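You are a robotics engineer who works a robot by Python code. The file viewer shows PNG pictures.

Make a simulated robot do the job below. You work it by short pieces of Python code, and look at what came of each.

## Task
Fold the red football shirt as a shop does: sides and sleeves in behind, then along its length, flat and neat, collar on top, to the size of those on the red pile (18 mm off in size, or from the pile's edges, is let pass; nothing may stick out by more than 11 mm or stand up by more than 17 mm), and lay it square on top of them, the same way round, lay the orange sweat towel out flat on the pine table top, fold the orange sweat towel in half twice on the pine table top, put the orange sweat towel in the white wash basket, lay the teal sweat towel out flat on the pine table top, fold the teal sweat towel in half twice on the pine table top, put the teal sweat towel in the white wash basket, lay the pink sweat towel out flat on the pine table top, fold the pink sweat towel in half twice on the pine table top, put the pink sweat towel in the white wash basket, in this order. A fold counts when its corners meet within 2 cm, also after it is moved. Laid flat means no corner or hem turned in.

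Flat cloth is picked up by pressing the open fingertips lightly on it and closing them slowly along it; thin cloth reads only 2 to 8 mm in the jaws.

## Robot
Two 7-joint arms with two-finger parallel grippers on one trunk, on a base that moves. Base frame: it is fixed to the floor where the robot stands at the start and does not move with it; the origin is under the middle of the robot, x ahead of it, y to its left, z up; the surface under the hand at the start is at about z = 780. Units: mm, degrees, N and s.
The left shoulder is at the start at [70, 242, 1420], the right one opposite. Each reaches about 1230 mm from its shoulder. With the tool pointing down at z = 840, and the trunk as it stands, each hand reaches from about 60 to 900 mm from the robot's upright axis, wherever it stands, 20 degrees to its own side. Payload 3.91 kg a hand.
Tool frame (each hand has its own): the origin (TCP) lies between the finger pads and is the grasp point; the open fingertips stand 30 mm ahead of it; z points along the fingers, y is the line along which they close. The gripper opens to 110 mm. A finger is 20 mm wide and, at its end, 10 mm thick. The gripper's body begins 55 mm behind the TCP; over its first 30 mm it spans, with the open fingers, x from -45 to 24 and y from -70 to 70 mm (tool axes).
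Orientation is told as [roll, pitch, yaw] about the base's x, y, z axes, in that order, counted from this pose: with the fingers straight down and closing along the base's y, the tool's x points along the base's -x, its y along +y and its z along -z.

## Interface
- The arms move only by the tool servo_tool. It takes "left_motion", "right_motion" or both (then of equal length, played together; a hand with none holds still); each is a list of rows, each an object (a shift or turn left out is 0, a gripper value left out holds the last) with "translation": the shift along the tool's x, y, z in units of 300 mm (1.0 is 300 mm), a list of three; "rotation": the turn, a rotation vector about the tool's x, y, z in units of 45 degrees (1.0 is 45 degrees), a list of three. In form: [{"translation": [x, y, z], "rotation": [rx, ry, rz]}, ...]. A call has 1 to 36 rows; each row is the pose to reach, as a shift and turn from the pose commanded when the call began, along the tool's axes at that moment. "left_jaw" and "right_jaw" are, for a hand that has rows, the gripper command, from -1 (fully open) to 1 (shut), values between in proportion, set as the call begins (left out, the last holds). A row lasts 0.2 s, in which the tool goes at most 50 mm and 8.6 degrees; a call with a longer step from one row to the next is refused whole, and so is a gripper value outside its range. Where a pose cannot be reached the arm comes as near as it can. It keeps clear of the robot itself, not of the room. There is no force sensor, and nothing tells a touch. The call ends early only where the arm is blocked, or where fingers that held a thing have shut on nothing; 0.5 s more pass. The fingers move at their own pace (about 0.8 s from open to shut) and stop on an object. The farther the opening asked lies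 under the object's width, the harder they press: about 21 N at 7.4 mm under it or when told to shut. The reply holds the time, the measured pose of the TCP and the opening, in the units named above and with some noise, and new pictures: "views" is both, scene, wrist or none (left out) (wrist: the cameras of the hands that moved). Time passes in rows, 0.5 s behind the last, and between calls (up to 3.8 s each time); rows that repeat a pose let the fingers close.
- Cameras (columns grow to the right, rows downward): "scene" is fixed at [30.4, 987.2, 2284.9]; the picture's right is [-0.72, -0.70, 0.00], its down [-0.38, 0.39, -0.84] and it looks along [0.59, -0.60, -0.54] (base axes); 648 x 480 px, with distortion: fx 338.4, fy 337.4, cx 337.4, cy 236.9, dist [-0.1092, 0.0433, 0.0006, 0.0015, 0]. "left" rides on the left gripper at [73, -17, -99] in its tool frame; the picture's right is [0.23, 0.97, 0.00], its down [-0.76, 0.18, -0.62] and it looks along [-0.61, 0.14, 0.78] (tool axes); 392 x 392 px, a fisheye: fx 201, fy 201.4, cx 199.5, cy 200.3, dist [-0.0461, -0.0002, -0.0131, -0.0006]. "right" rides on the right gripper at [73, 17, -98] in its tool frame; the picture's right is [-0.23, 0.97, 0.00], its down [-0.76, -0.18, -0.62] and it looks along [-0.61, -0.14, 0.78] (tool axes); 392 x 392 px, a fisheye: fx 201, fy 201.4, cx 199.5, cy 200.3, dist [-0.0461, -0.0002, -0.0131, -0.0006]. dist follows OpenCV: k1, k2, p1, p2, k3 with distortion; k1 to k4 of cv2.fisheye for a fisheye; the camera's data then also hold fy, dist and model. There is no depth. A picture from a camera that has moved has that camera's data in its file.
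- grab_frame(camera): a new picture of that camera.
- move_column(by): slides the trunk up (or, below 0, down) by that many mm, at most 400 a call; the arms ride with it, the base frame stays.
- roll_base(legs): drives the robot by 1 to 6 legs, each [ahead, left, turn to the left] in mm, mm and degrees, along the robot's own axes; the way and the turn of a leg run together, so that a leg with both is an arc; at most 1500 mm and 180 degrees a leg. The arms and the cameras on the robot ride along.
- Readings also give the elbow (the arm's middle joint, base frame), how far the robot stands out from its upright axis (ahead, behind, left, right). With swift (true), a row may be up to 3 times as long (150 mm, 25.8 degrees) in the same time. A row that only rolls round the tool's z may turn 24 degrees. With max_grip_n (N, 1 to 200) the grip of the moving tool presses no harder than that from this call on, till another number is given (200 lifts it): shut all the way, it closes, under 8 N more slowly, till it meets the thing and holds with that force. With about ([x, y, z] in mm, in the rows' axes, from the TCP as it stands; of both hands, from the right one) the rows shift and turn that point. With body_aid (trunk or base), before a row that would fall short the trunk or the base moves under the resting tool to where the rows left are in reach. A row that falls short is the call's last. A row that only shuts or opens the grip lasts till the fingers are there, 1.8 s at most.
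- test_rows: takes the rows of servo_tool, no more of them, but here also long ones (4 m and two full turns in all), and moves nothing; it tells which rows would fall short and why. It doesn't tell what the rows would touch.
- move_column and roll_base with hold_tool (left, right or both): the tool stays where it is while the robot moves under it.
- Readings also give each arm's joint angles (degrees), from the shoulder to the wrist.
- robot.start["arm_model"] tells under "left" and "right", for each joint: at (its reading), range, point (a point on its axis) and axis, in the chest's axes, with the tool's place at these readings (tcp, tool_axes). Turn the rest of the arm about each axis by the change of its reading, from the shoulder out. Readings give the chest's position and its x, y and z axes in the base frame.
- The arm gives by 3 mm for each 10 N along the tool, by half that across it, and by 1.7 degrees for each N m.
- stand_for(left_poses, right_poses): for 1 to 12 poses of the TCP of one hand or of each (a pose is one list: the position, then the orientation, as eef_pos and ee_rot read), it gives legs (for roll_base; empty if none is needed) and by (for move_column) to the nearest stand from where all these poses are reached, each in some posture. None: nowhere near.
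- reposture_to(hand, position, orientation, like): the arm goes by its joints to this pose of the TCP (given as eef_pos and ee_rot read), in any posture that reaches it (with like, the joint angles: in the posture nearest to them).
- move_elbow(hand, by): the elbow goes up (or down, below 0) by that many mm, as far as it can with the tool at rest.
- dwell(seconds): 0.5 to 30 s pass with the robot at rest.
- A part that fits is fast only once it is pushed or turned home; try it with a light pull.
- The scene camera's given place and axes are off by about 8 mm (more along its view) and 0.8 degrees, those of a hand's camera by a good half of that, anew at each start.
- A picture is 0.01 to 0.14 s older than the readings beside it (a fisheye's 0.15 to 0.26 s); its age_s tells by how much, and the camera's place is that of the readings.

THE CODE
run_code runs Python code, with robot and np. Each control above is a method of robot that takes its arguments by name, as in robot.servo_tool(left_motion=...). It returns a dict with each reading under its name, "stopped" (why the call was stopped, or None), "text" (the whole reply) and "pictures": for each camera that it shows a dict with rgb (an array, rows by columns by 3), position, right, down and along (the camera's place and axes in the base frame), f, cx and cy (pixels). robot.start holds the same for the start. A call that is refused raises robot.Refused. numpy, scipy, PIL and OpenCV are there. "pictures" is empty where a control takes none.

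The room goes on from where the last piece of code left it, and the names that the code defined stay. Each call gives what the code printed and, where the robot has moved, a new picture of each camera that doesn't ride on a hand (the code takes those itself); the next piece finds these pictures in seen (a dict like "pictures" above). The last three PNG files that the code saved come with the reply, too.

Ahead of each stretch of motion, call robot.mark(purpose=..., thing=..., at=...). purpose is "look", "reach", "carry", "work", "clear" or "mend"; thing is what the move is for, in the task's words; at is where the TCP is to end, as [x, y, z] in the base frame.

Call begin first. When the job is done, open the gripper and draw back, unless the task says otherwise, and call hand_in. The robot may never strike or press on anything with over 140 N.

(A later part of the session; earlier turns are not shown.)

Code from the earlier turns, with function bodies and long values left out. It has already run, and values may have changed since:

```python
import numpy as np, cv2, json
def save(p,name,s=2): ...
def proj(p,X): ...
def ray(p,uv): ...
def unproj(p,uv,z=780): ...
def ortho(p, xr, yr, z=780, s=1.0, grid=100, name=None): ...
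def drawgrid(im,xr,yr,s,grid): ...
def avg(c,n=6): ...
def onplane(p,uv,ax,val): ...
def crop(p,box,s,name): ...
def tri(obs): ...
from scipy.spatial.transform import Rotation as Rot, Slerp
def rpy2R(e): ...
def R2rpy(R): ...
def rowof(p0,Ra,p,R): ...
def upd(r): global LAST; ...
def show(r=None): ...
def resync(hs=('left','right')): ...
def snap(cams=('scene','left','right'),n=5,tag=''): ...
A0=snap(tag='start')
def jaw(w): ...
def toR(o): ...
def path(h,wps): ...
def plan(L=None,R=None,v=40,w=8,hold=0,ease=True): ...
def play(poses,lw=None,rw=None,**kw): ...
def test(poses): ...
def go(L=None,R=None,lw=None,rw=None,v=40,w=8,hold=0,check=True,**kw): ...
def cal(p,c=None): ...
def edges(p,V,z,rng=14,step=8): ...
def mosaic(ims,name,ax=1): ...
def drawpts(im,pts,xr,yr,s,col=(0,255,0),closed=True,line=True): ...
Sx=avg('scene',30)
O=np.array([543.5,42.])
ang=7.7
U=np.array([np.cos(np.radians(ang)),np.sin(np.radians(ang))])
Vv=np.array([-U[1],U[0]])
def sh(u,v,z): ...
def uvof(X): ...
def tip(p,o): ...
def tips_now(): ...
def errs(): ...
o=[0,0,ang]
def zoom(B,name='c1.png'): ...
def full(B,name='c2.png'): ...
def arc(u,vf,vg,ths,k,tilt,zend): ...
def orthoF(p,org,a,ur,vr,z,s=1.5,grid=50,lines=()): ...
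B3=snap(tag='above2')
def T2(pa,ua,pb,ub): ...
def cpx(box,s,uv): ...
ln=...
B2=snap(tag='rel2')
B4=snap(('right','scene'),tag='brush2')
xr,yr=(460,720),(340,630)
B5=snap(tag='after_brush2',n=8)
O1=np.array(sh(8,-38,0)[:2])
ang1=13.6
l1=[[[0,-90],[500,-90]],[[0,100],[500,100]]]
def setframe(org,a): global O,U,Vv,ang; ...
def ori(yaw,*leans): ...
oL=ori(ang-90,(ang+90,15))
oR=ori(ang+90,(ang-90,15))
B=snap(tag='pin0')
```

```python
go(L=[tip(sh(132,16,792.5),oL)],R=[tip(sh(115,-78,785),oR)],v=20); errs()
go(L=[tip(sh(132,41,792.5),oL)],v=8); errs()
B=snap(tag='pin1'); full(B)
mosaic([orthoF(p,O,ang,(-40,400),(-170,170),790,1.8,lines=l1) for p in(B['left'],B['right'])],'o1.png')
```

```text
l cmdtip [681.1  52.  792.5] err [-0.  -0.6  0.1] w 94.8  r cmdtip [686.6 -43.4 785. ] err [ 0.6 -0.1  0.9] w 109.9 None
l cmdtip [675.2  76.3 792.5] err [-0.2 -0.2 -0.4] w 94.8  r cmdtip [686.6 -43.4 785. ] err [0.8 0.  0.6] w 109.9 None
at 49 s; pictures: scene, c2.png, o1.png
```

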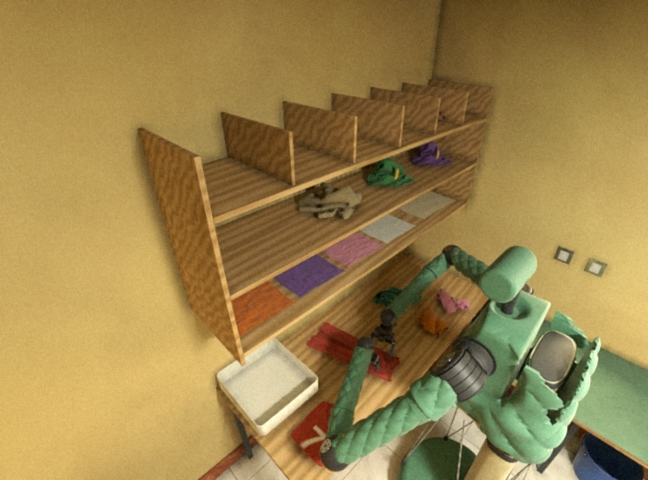

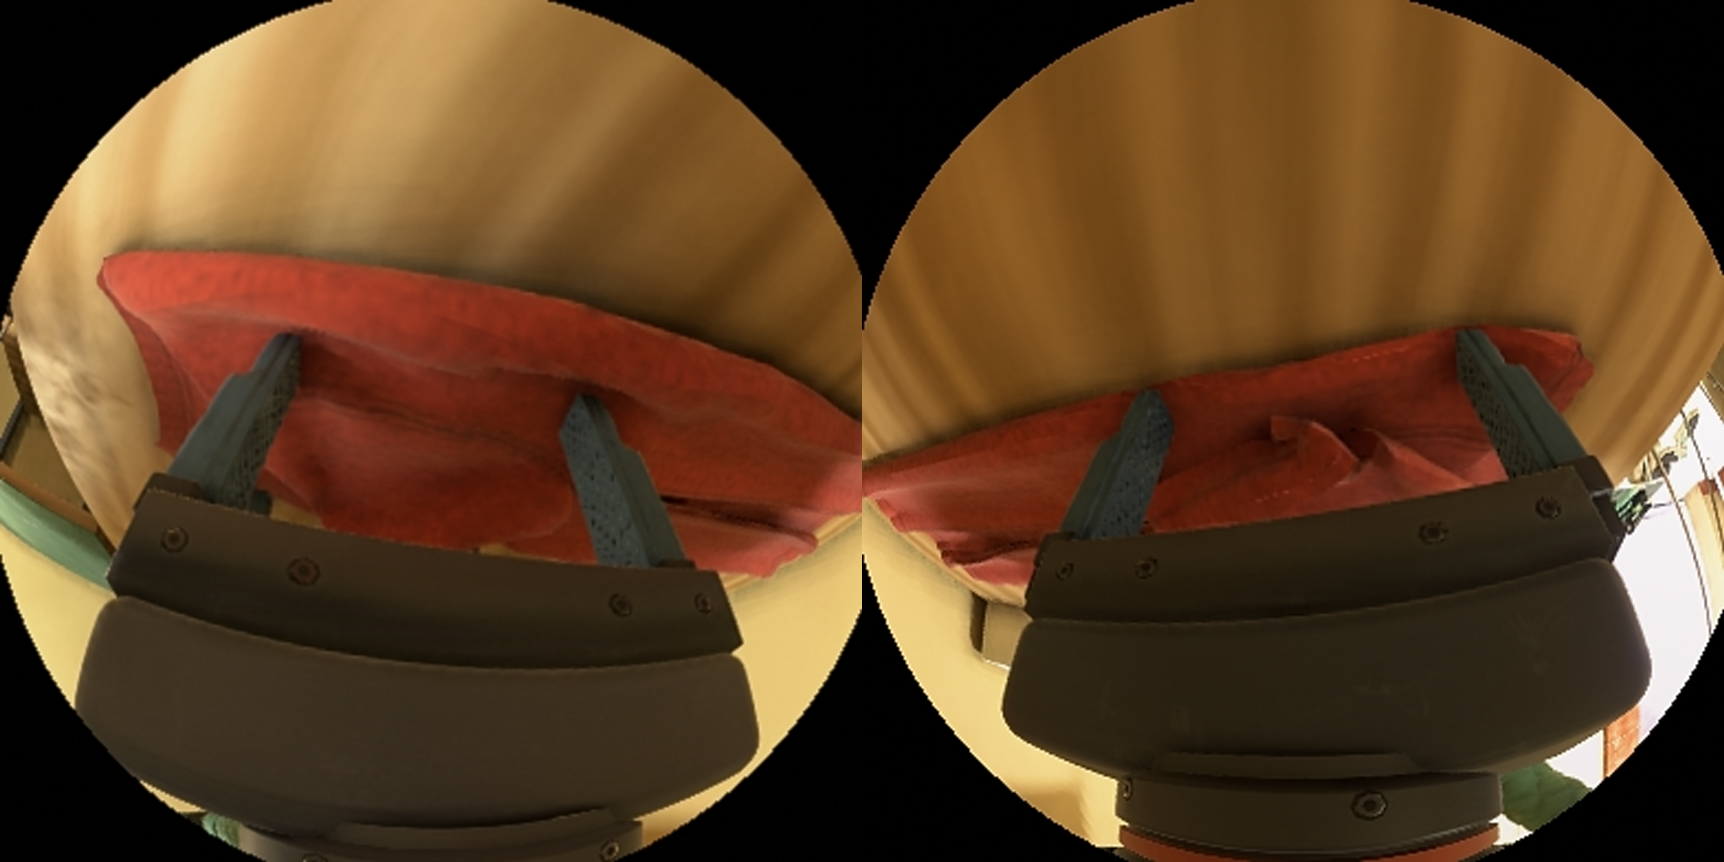

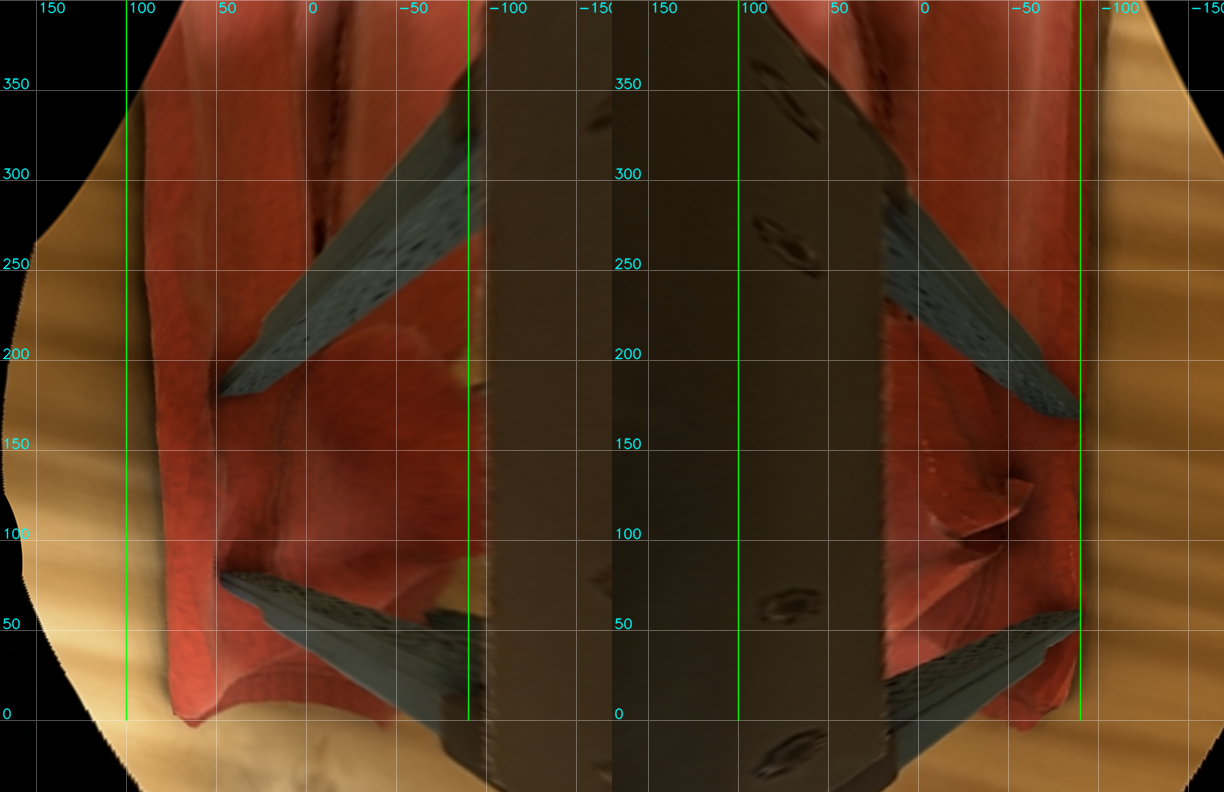

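```python
go(L=[tip(sh(132,42,790.3),oL),tip(sh(131,66,790),oL)],v=8); errs()
B=snap(tag='pin2'); full(B)
mosaic([orthoF(p,O,ang,(-40,400),(-170,170),790,1.8,lines=l1) for p in(B['left'],B['right'])],'o1.png')
```

```text
l cmdtip [668.3 100.4 790. ] err [0.3 0.1 0.1] w 94.8  r cmdtip [686.6 -43.4 785. ] err [0.8 0.1 0.6] w 109.9 None
at 51 s; pictures: scene, c2.png, o1.png
```

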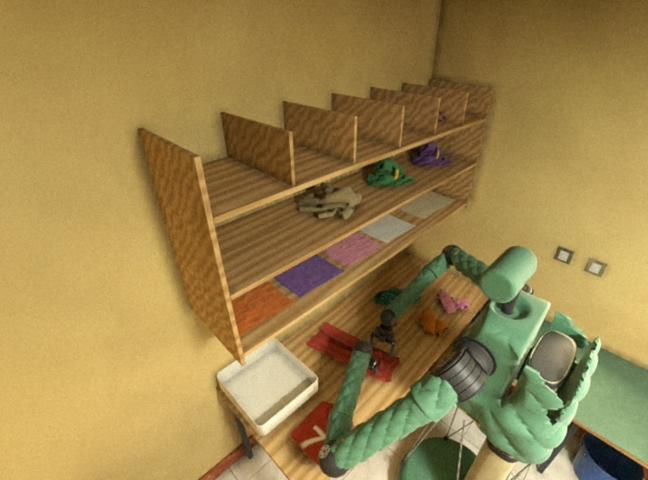

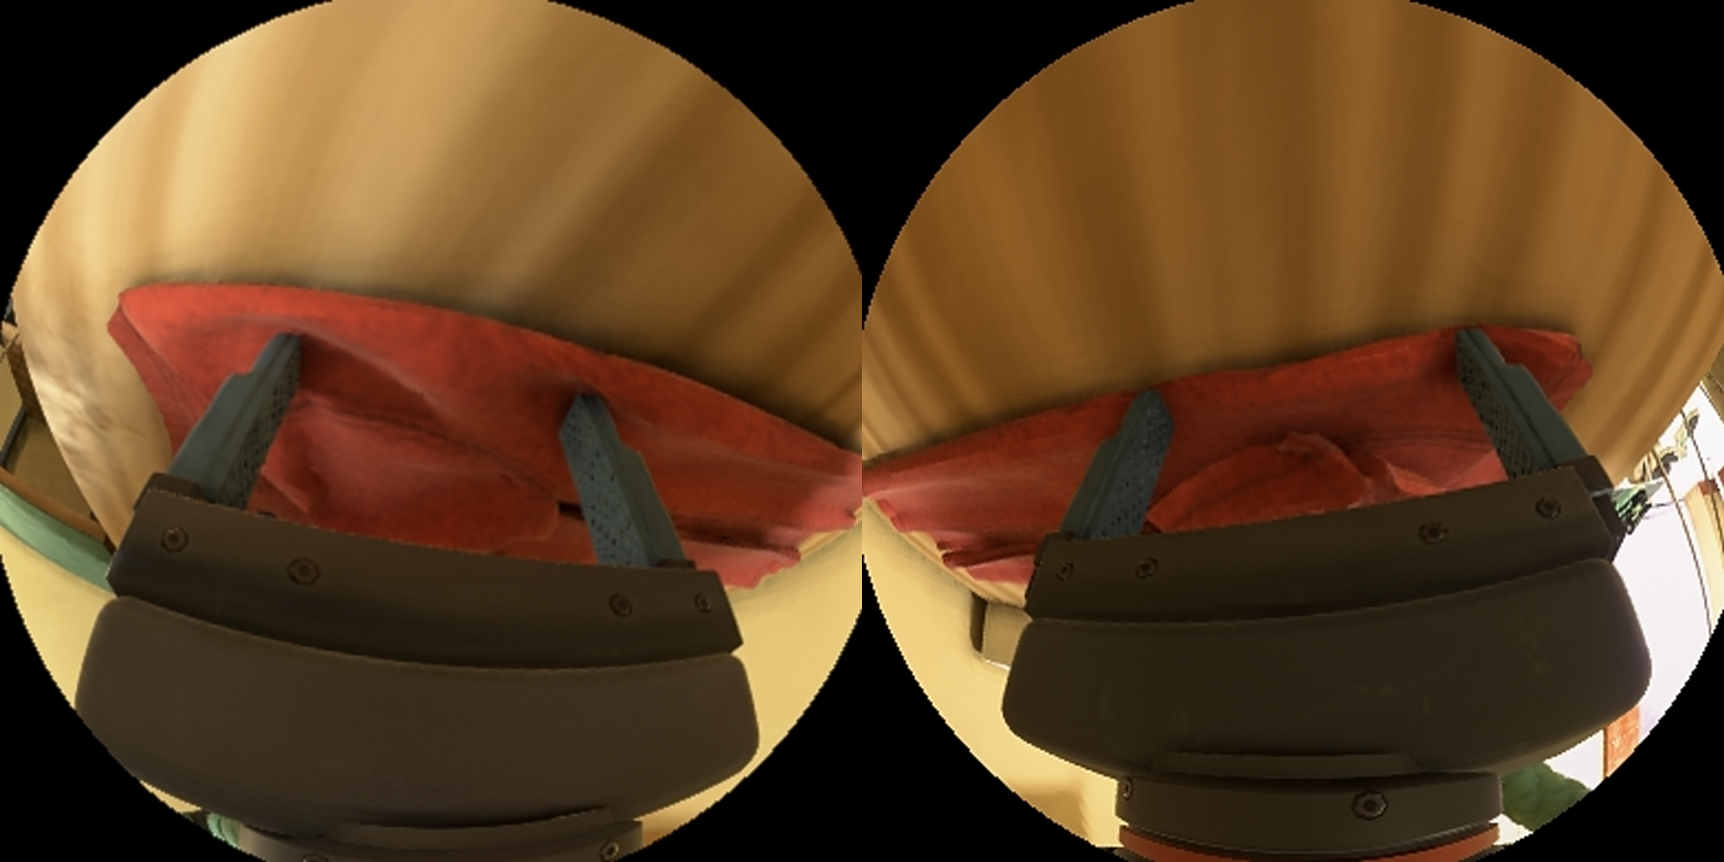

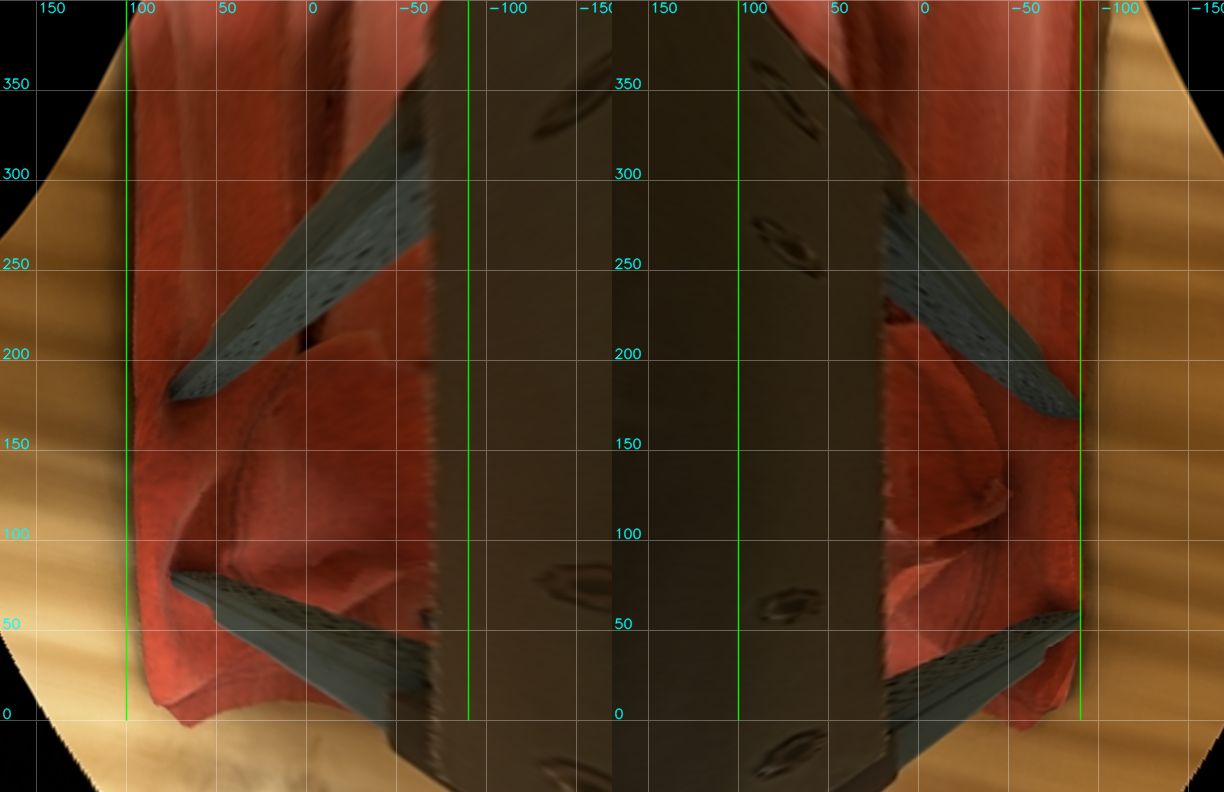

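```python
go(L=[tip(sh(130,84,789),oL)],v=8); errs()
B=snap(tag='pin3'); full(B)
mosaic([orthoF(p,O,ang,(-40,400),(-170,170),790,1.8,lines=l1) for p in(B['left'],B['right'])],'o1.png')
```

```text
l cmdtip [663.1 117.6 789. ] err [ 0.2 -0.4 -0.3] w 94.8  r cmdtip [686.6 -43.4 785. ] err [0.8 0.2 0.6] w 109.9 None
at 53 s; pictures: scene, c2.png, o1.png
```

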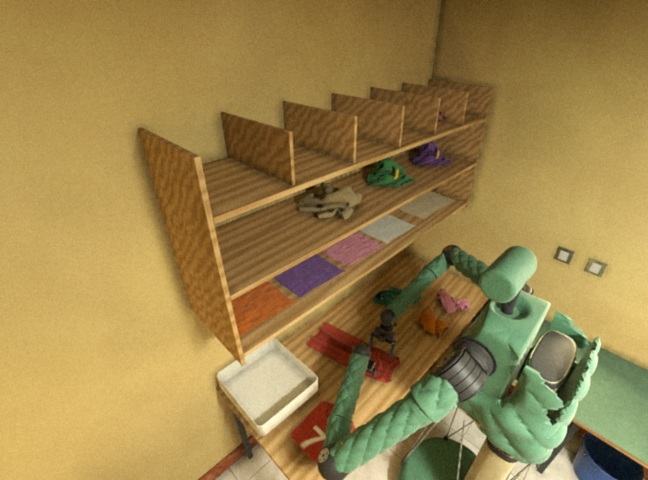

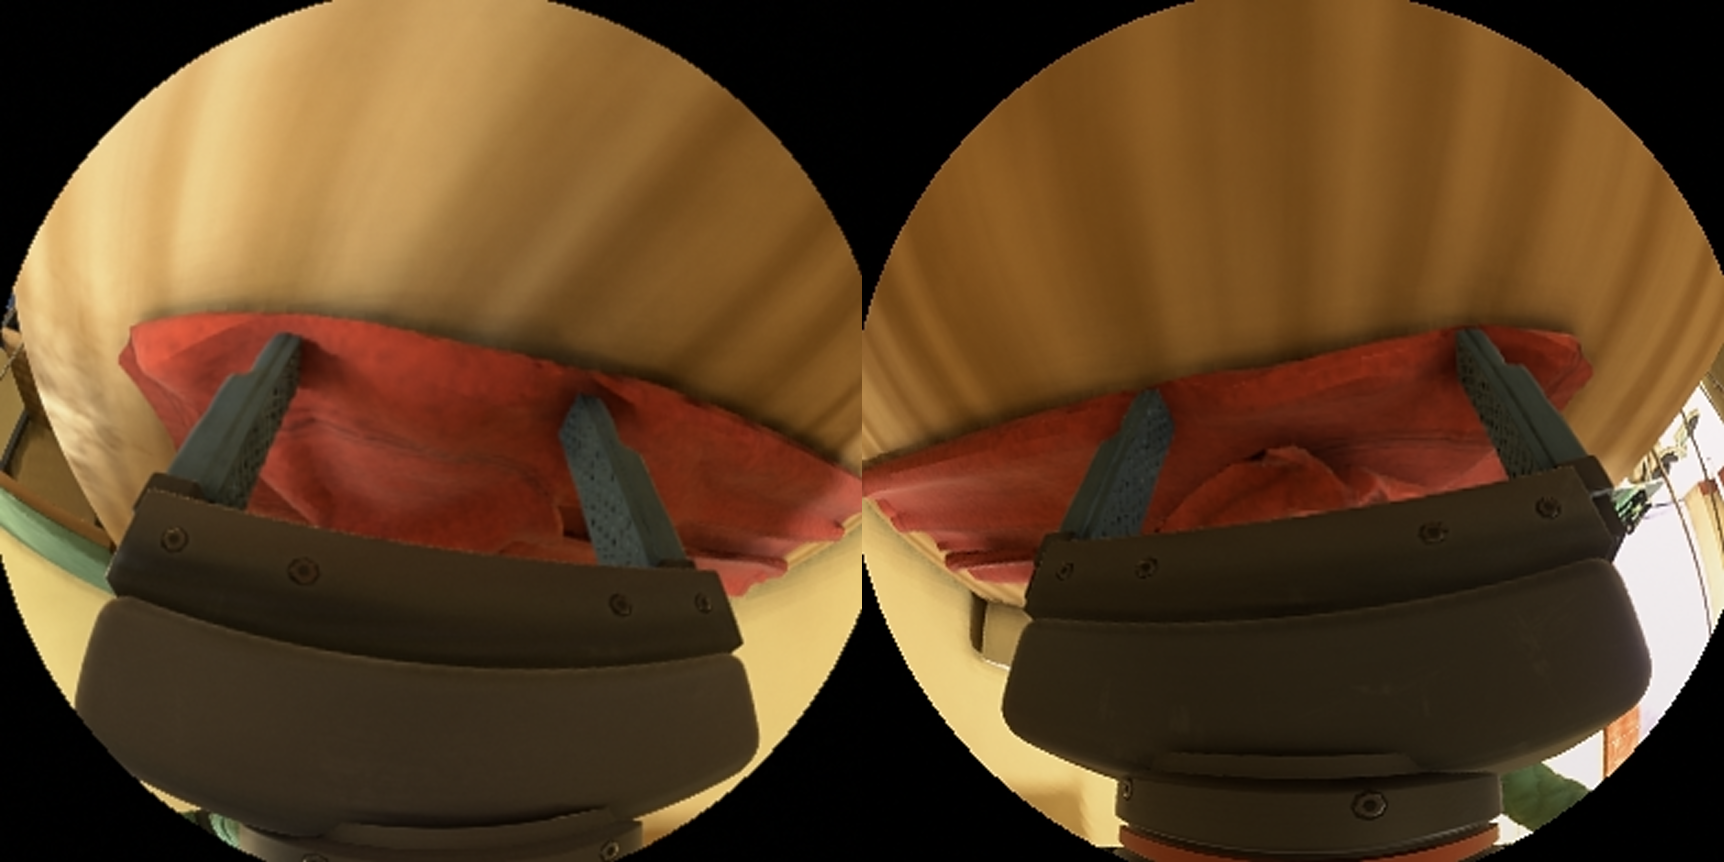

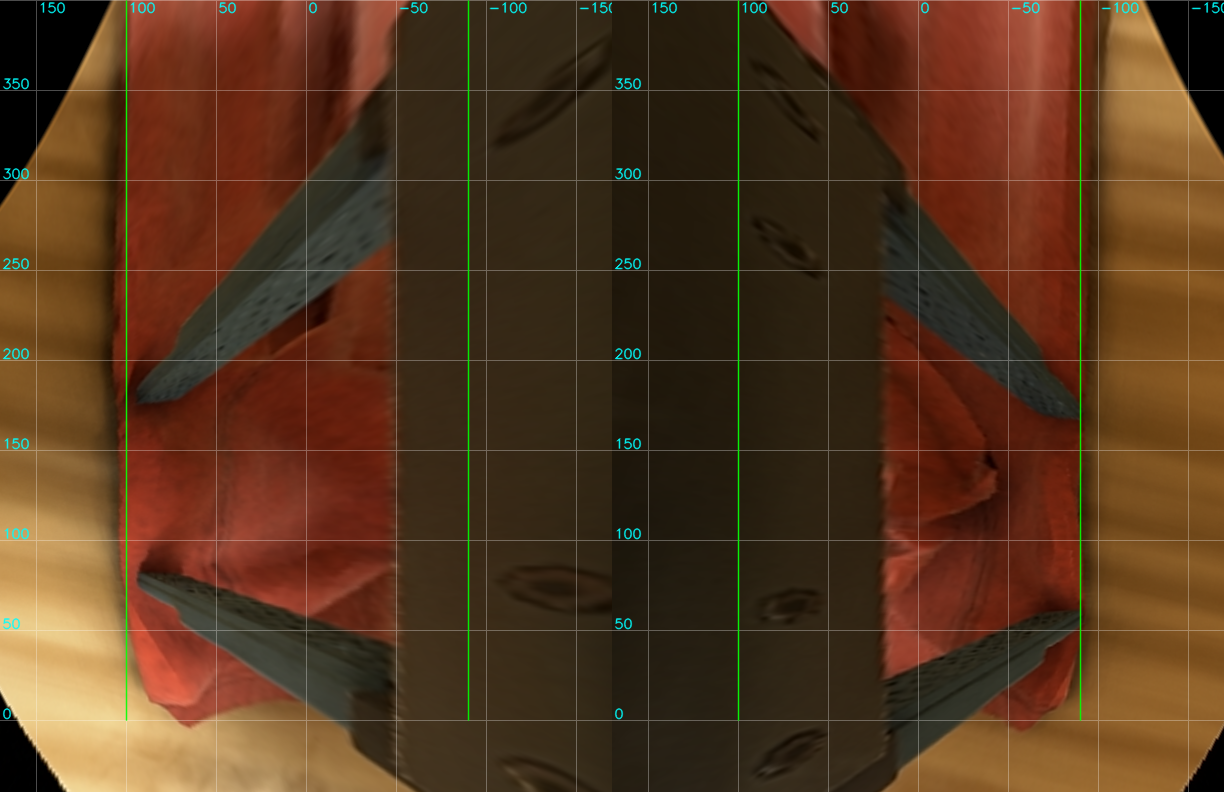

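```python
go(L=[tip(sh(130,84,785.5),oL)],R=[tip(sh(117,-80,815),oR),tip(sh(120,-50,850),ori(ang+90,(ang-90,5)))],rw=30,v=25) if False else None
go(L=[tip(sh(130,84,785.5),oL)],R=[tip(sh(117,-78,820),oR),tip(sh(120,-45,850),ori(ang+90,(ang-90,5)))],v=25); errs()
B6=snap(tag='pin4'); full(B6)
crop(B6['right'],(90,80,330,250),6,'c1.png')
mosaic([orthoF(p,O,ang,(-40,300),(-130,130),798,2.4,lines=l1) for p in(B6['left'],B6['right'])],'o1.png')
```

```text
l cmdtip [663.1 117.6 785.5] err [ 0.4 -0.7  0.8] w 94.8  r cmdtip [683.7 -10.1 850. ] err [ 0.1 -0.2 -0.3] w 109.9 None
at 54 s; pictures: scene, c2.png, c1.png, o1.png
```

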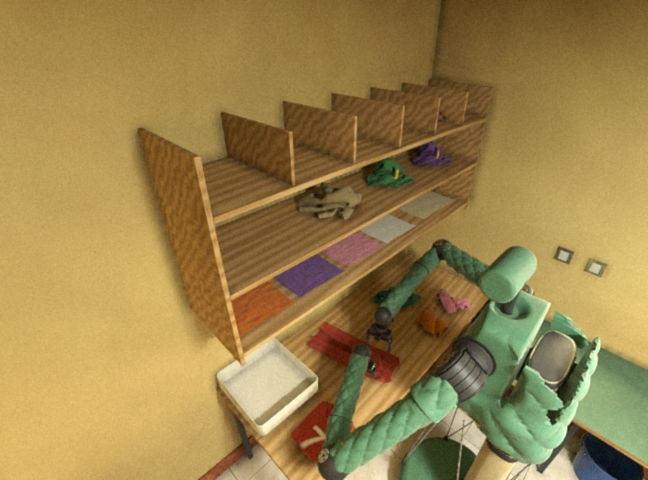

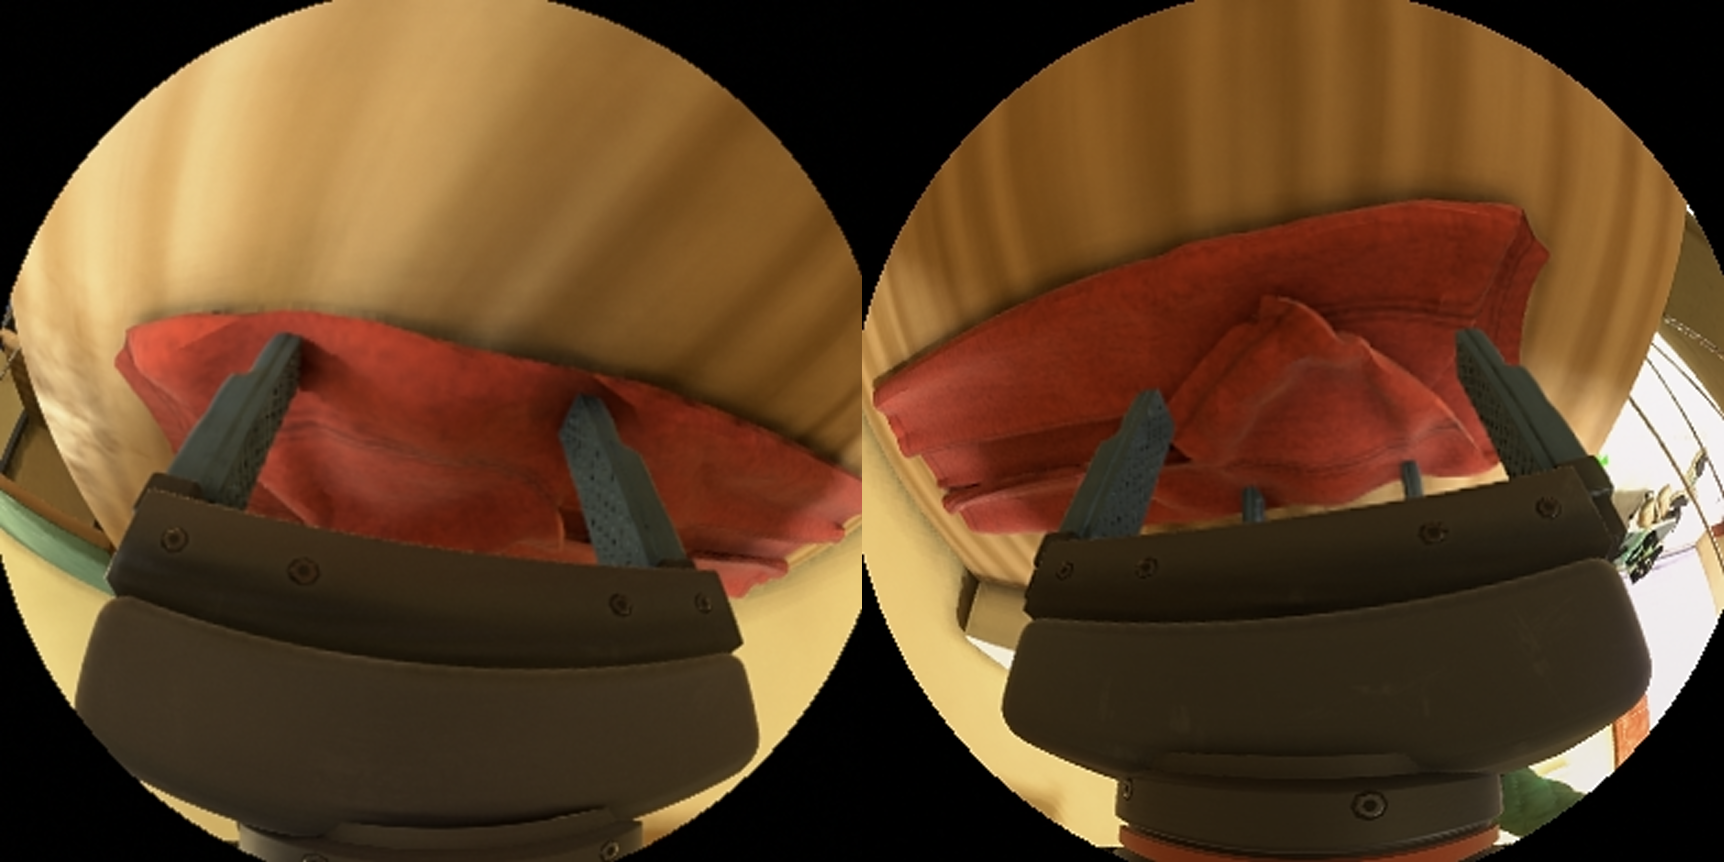

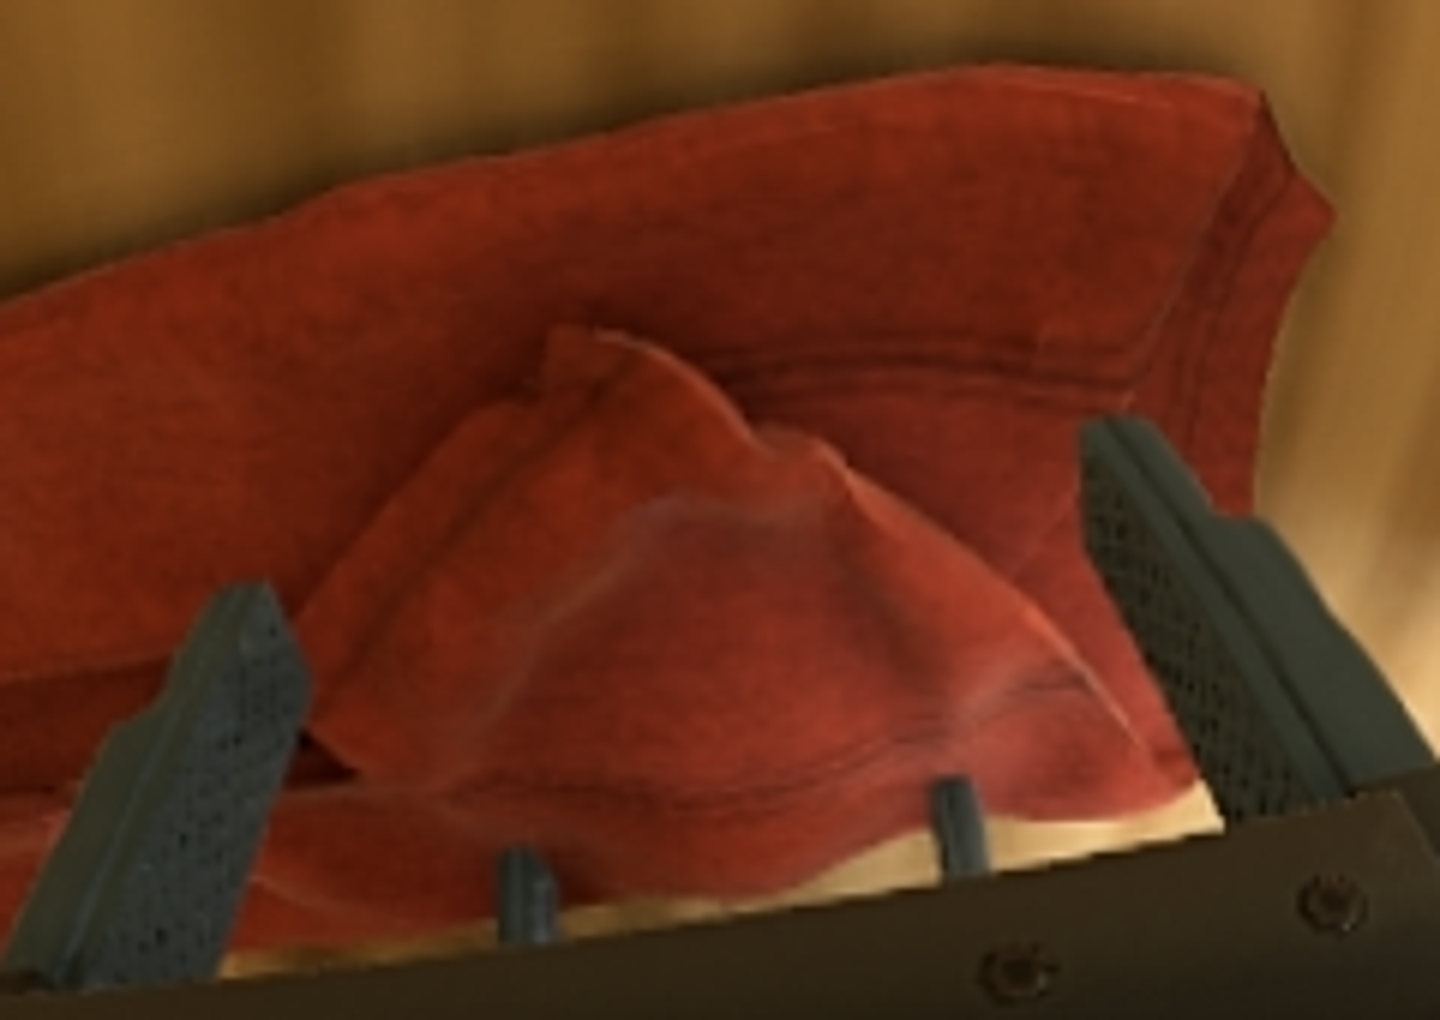

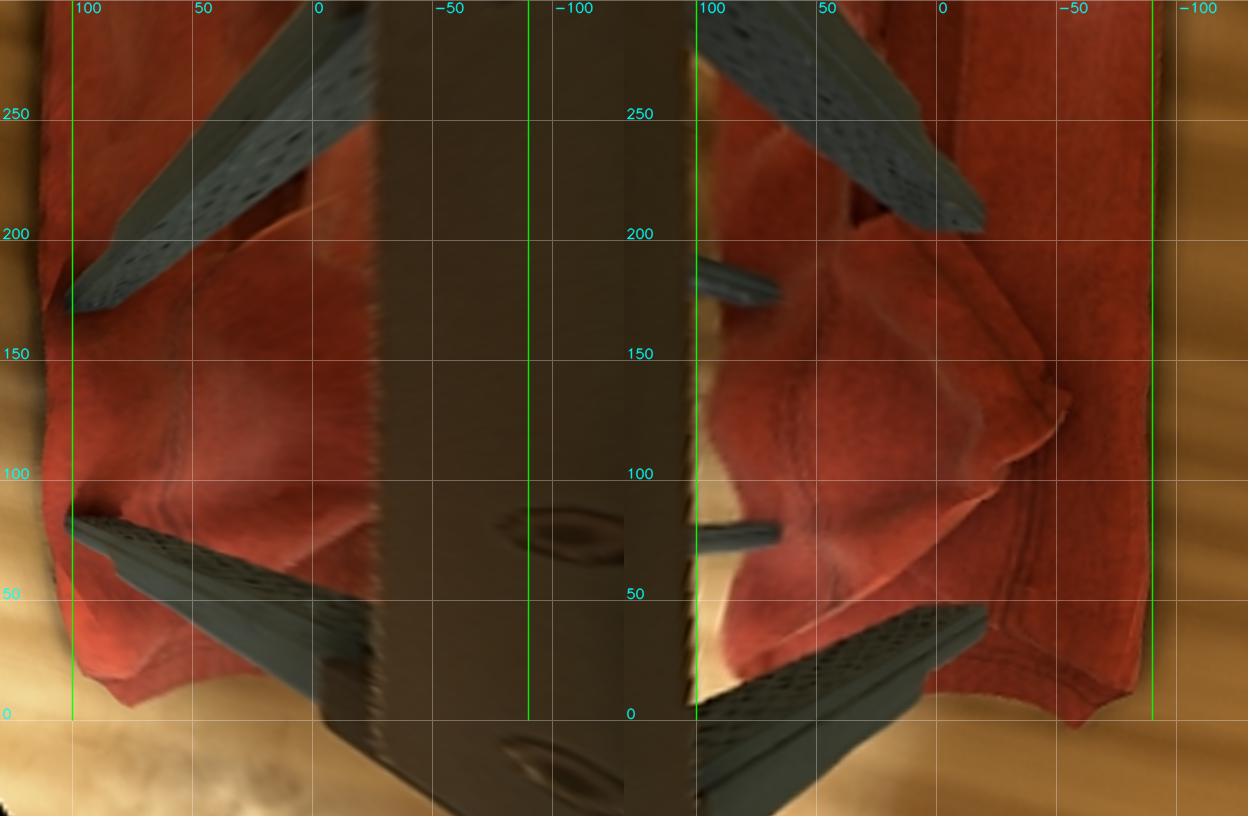

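```python
go(R=[tip(sh(118,-10,835),oR),tip(sh(116,12,810),oR),tip(sh(116,6,799),oR),tip(sh(119,-25,798),oR),tip(sh(122,-52,797.5),oR),tip(sh(122,-62,815),oR),tip(sh(122,-50,850),ori(ang+90,(ang-90,5)))],rw=16,v=22); errs()
B7=snap(tag='pin5'); full(B7)
crop(B7['right'],(90,80,330,250),6,'c1.png')
mosaic([orthoF(p,O,ang,(-40,300),(-130,130),798,2.4,lines=l1) for p in(B7['left'],B7['right'])],'o1.png')
```

```text
l cmdtip [663.1 117.6 785.5] err [ 0.4 -0.8  0.9] w 94.8  r cmdtip [686.9 -14.5 850. ] err [ 0.7 -1.  -0.4] w 15.4 None
at 57 s; pictures: scene, c2.png, c1.png, o1.png
```

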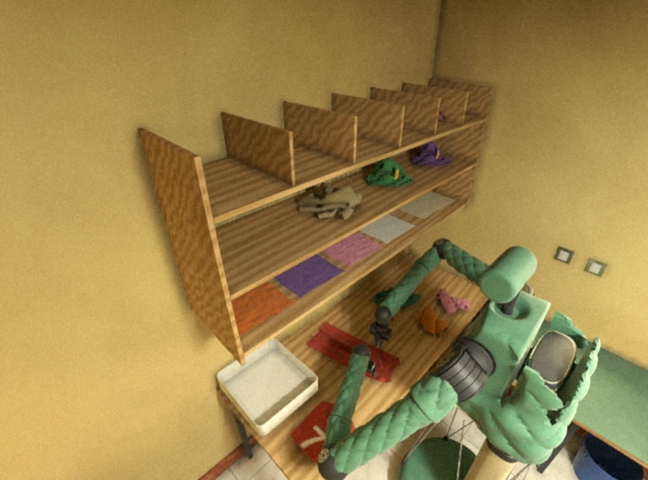

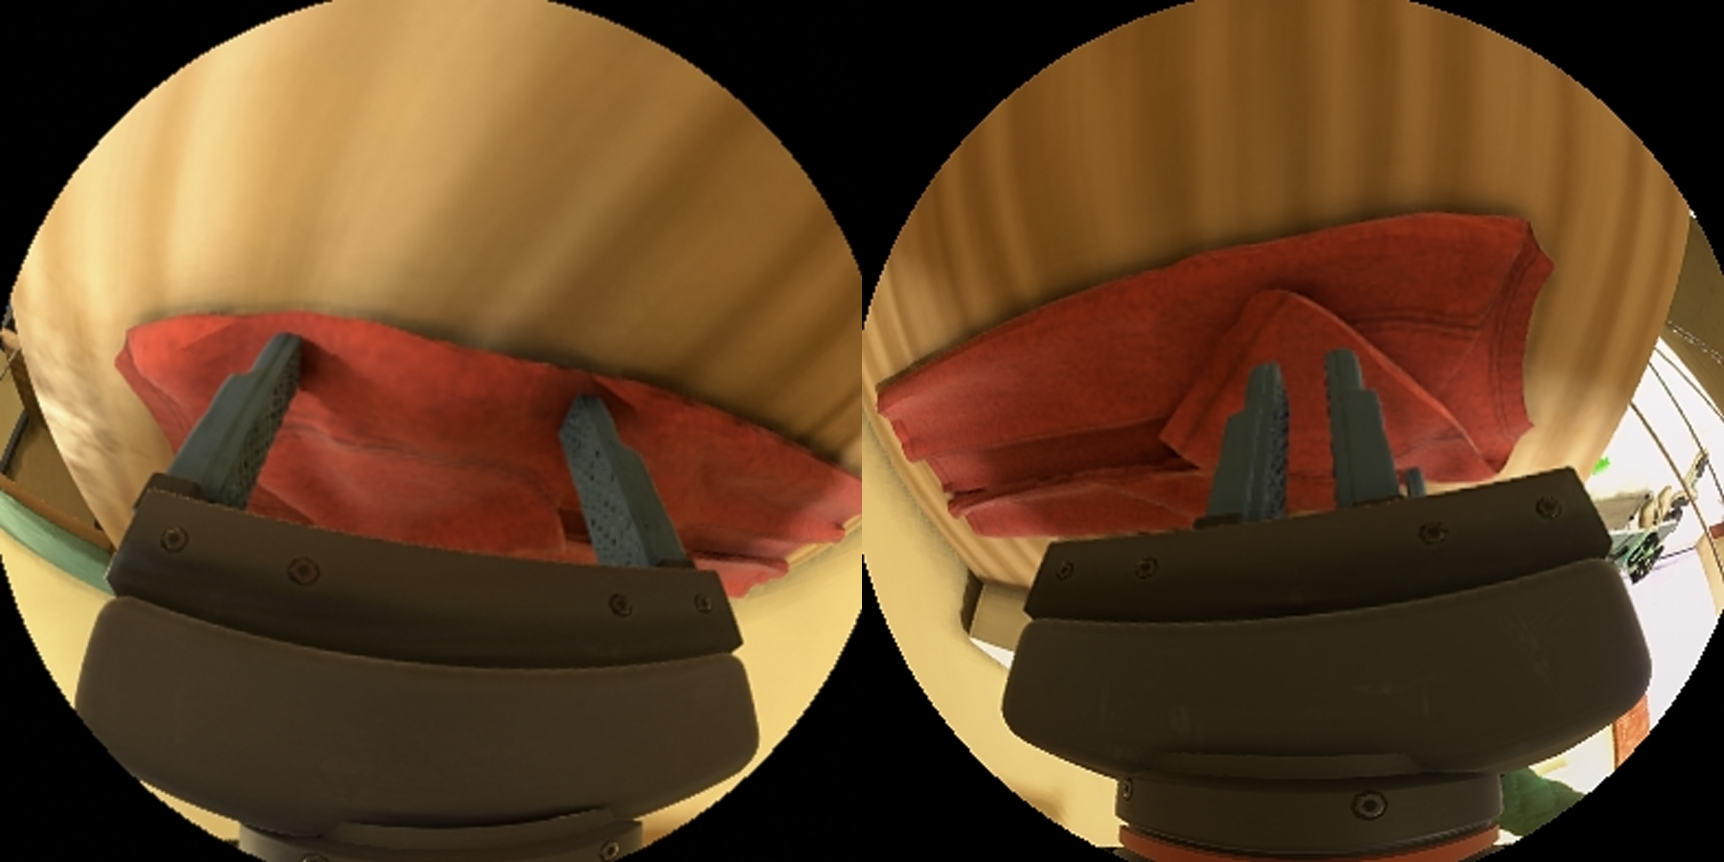

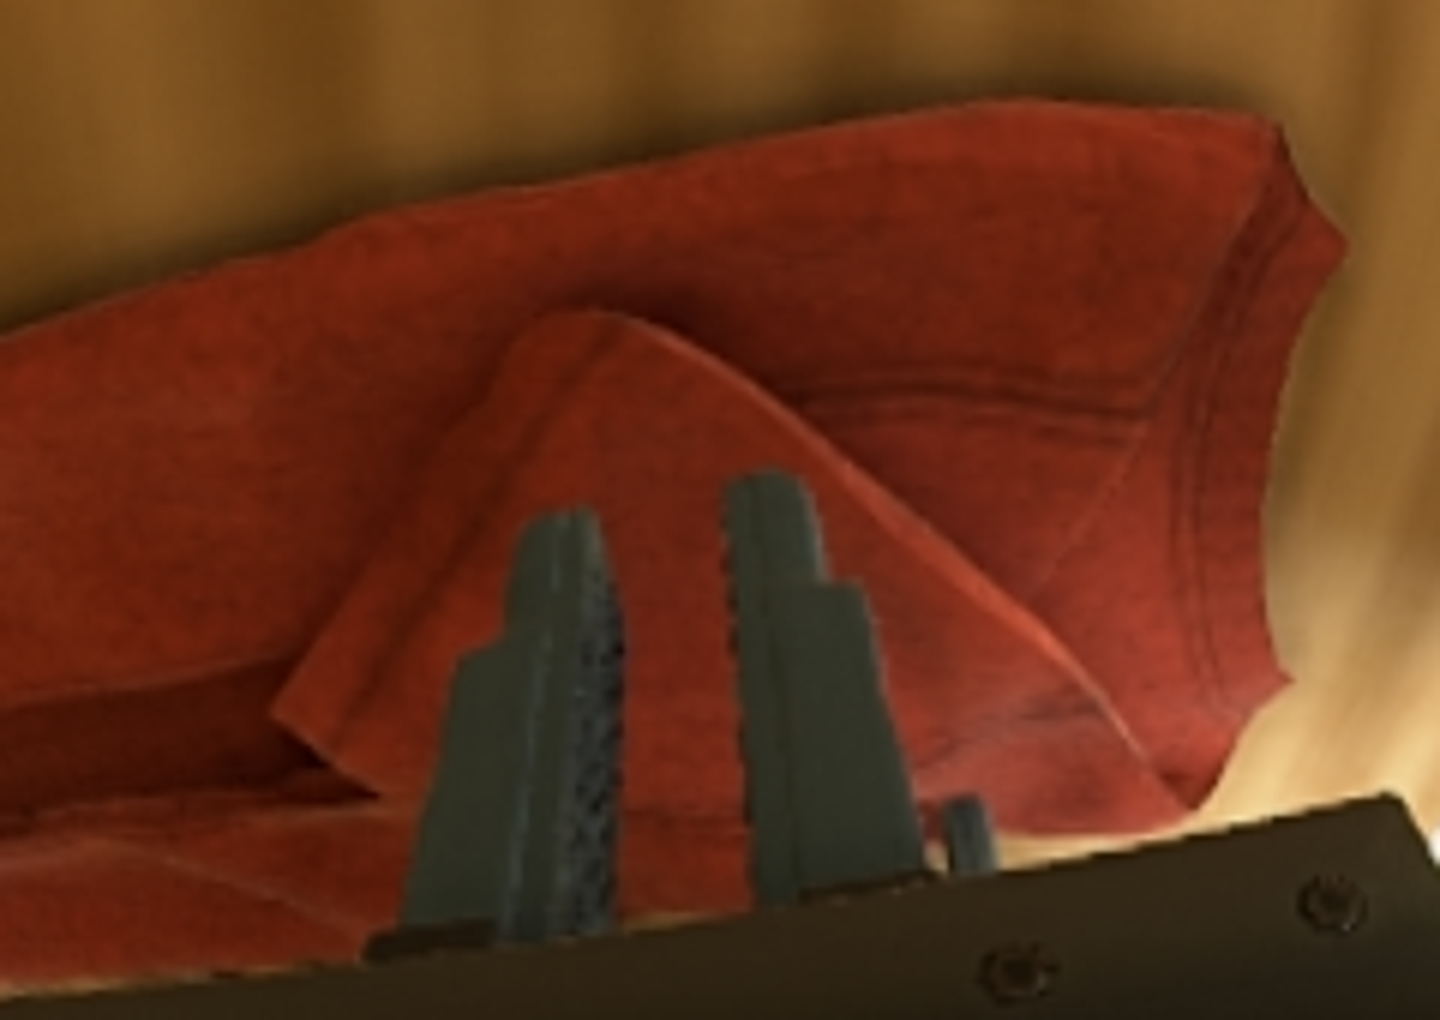

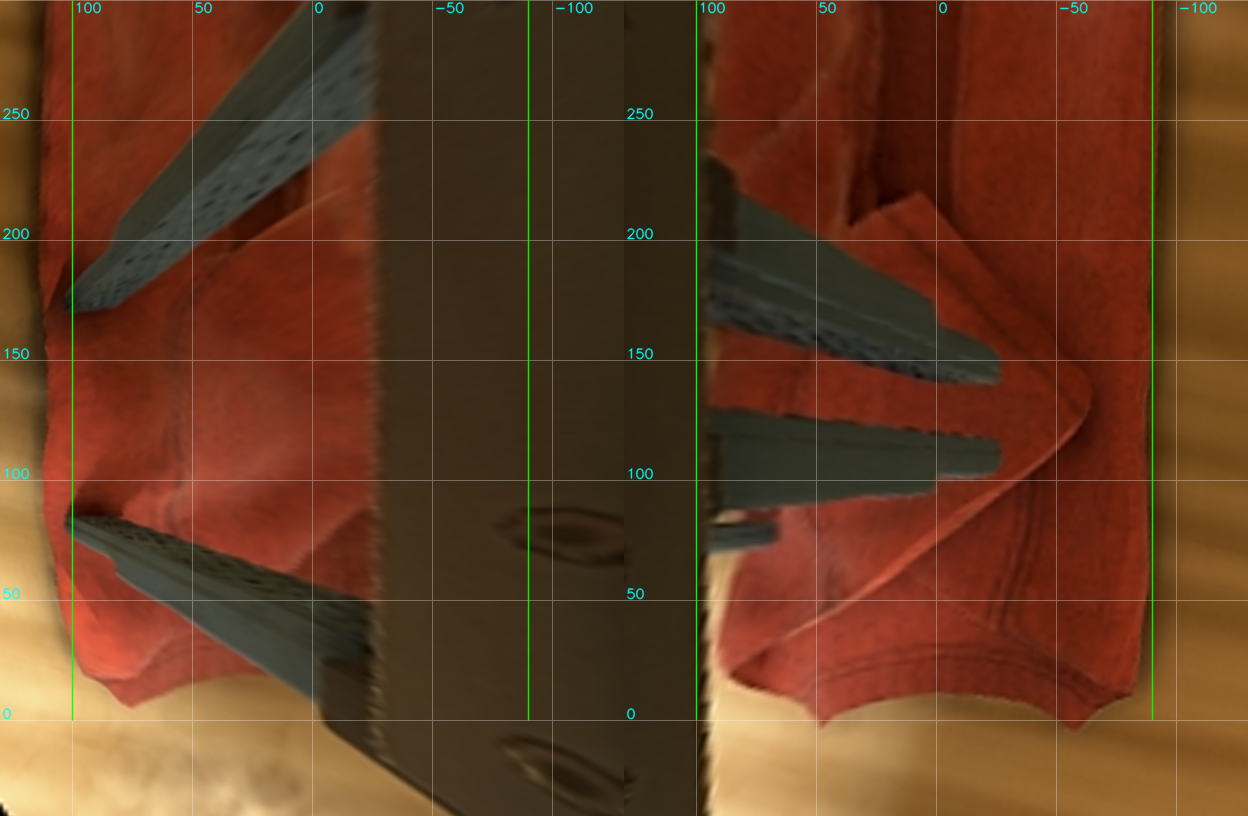

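```python
robot.mark(purpose='reach',thing='red football shirt',at=sh(470,70,815).tolist())
oL5=ori(ang-90,(ang+90,5)); oR5=ori(ang+90,(ang-90,5))
go(L=[tip(sh(131,86,815),oL),tip(sh(230,80,885),oL5)],R=[tip(sh(140,-58,860),oR5),tip(sh(230,-75,885),oR5)],rw=34,v=35); errs()
B8=snap(tag='strip'); full(B8)
mosaic([orthoF(p,O,ang,(-40,540),(-150,150),790,1.7,lines=l1) for p in(B8['left'],B8['right'],B8['scene'])],'o1.png')
```

```text
l cmdtip [761.3 137.3 885. ] err [ 0.4 -0.4  0. ] w 94.8  r cmdtip [797.7 -13.4 885. ] err [ 0.4  0.5 -0.7] w 33.5 None
at 59 s; pictures: scene, c2.png, o1.png
```

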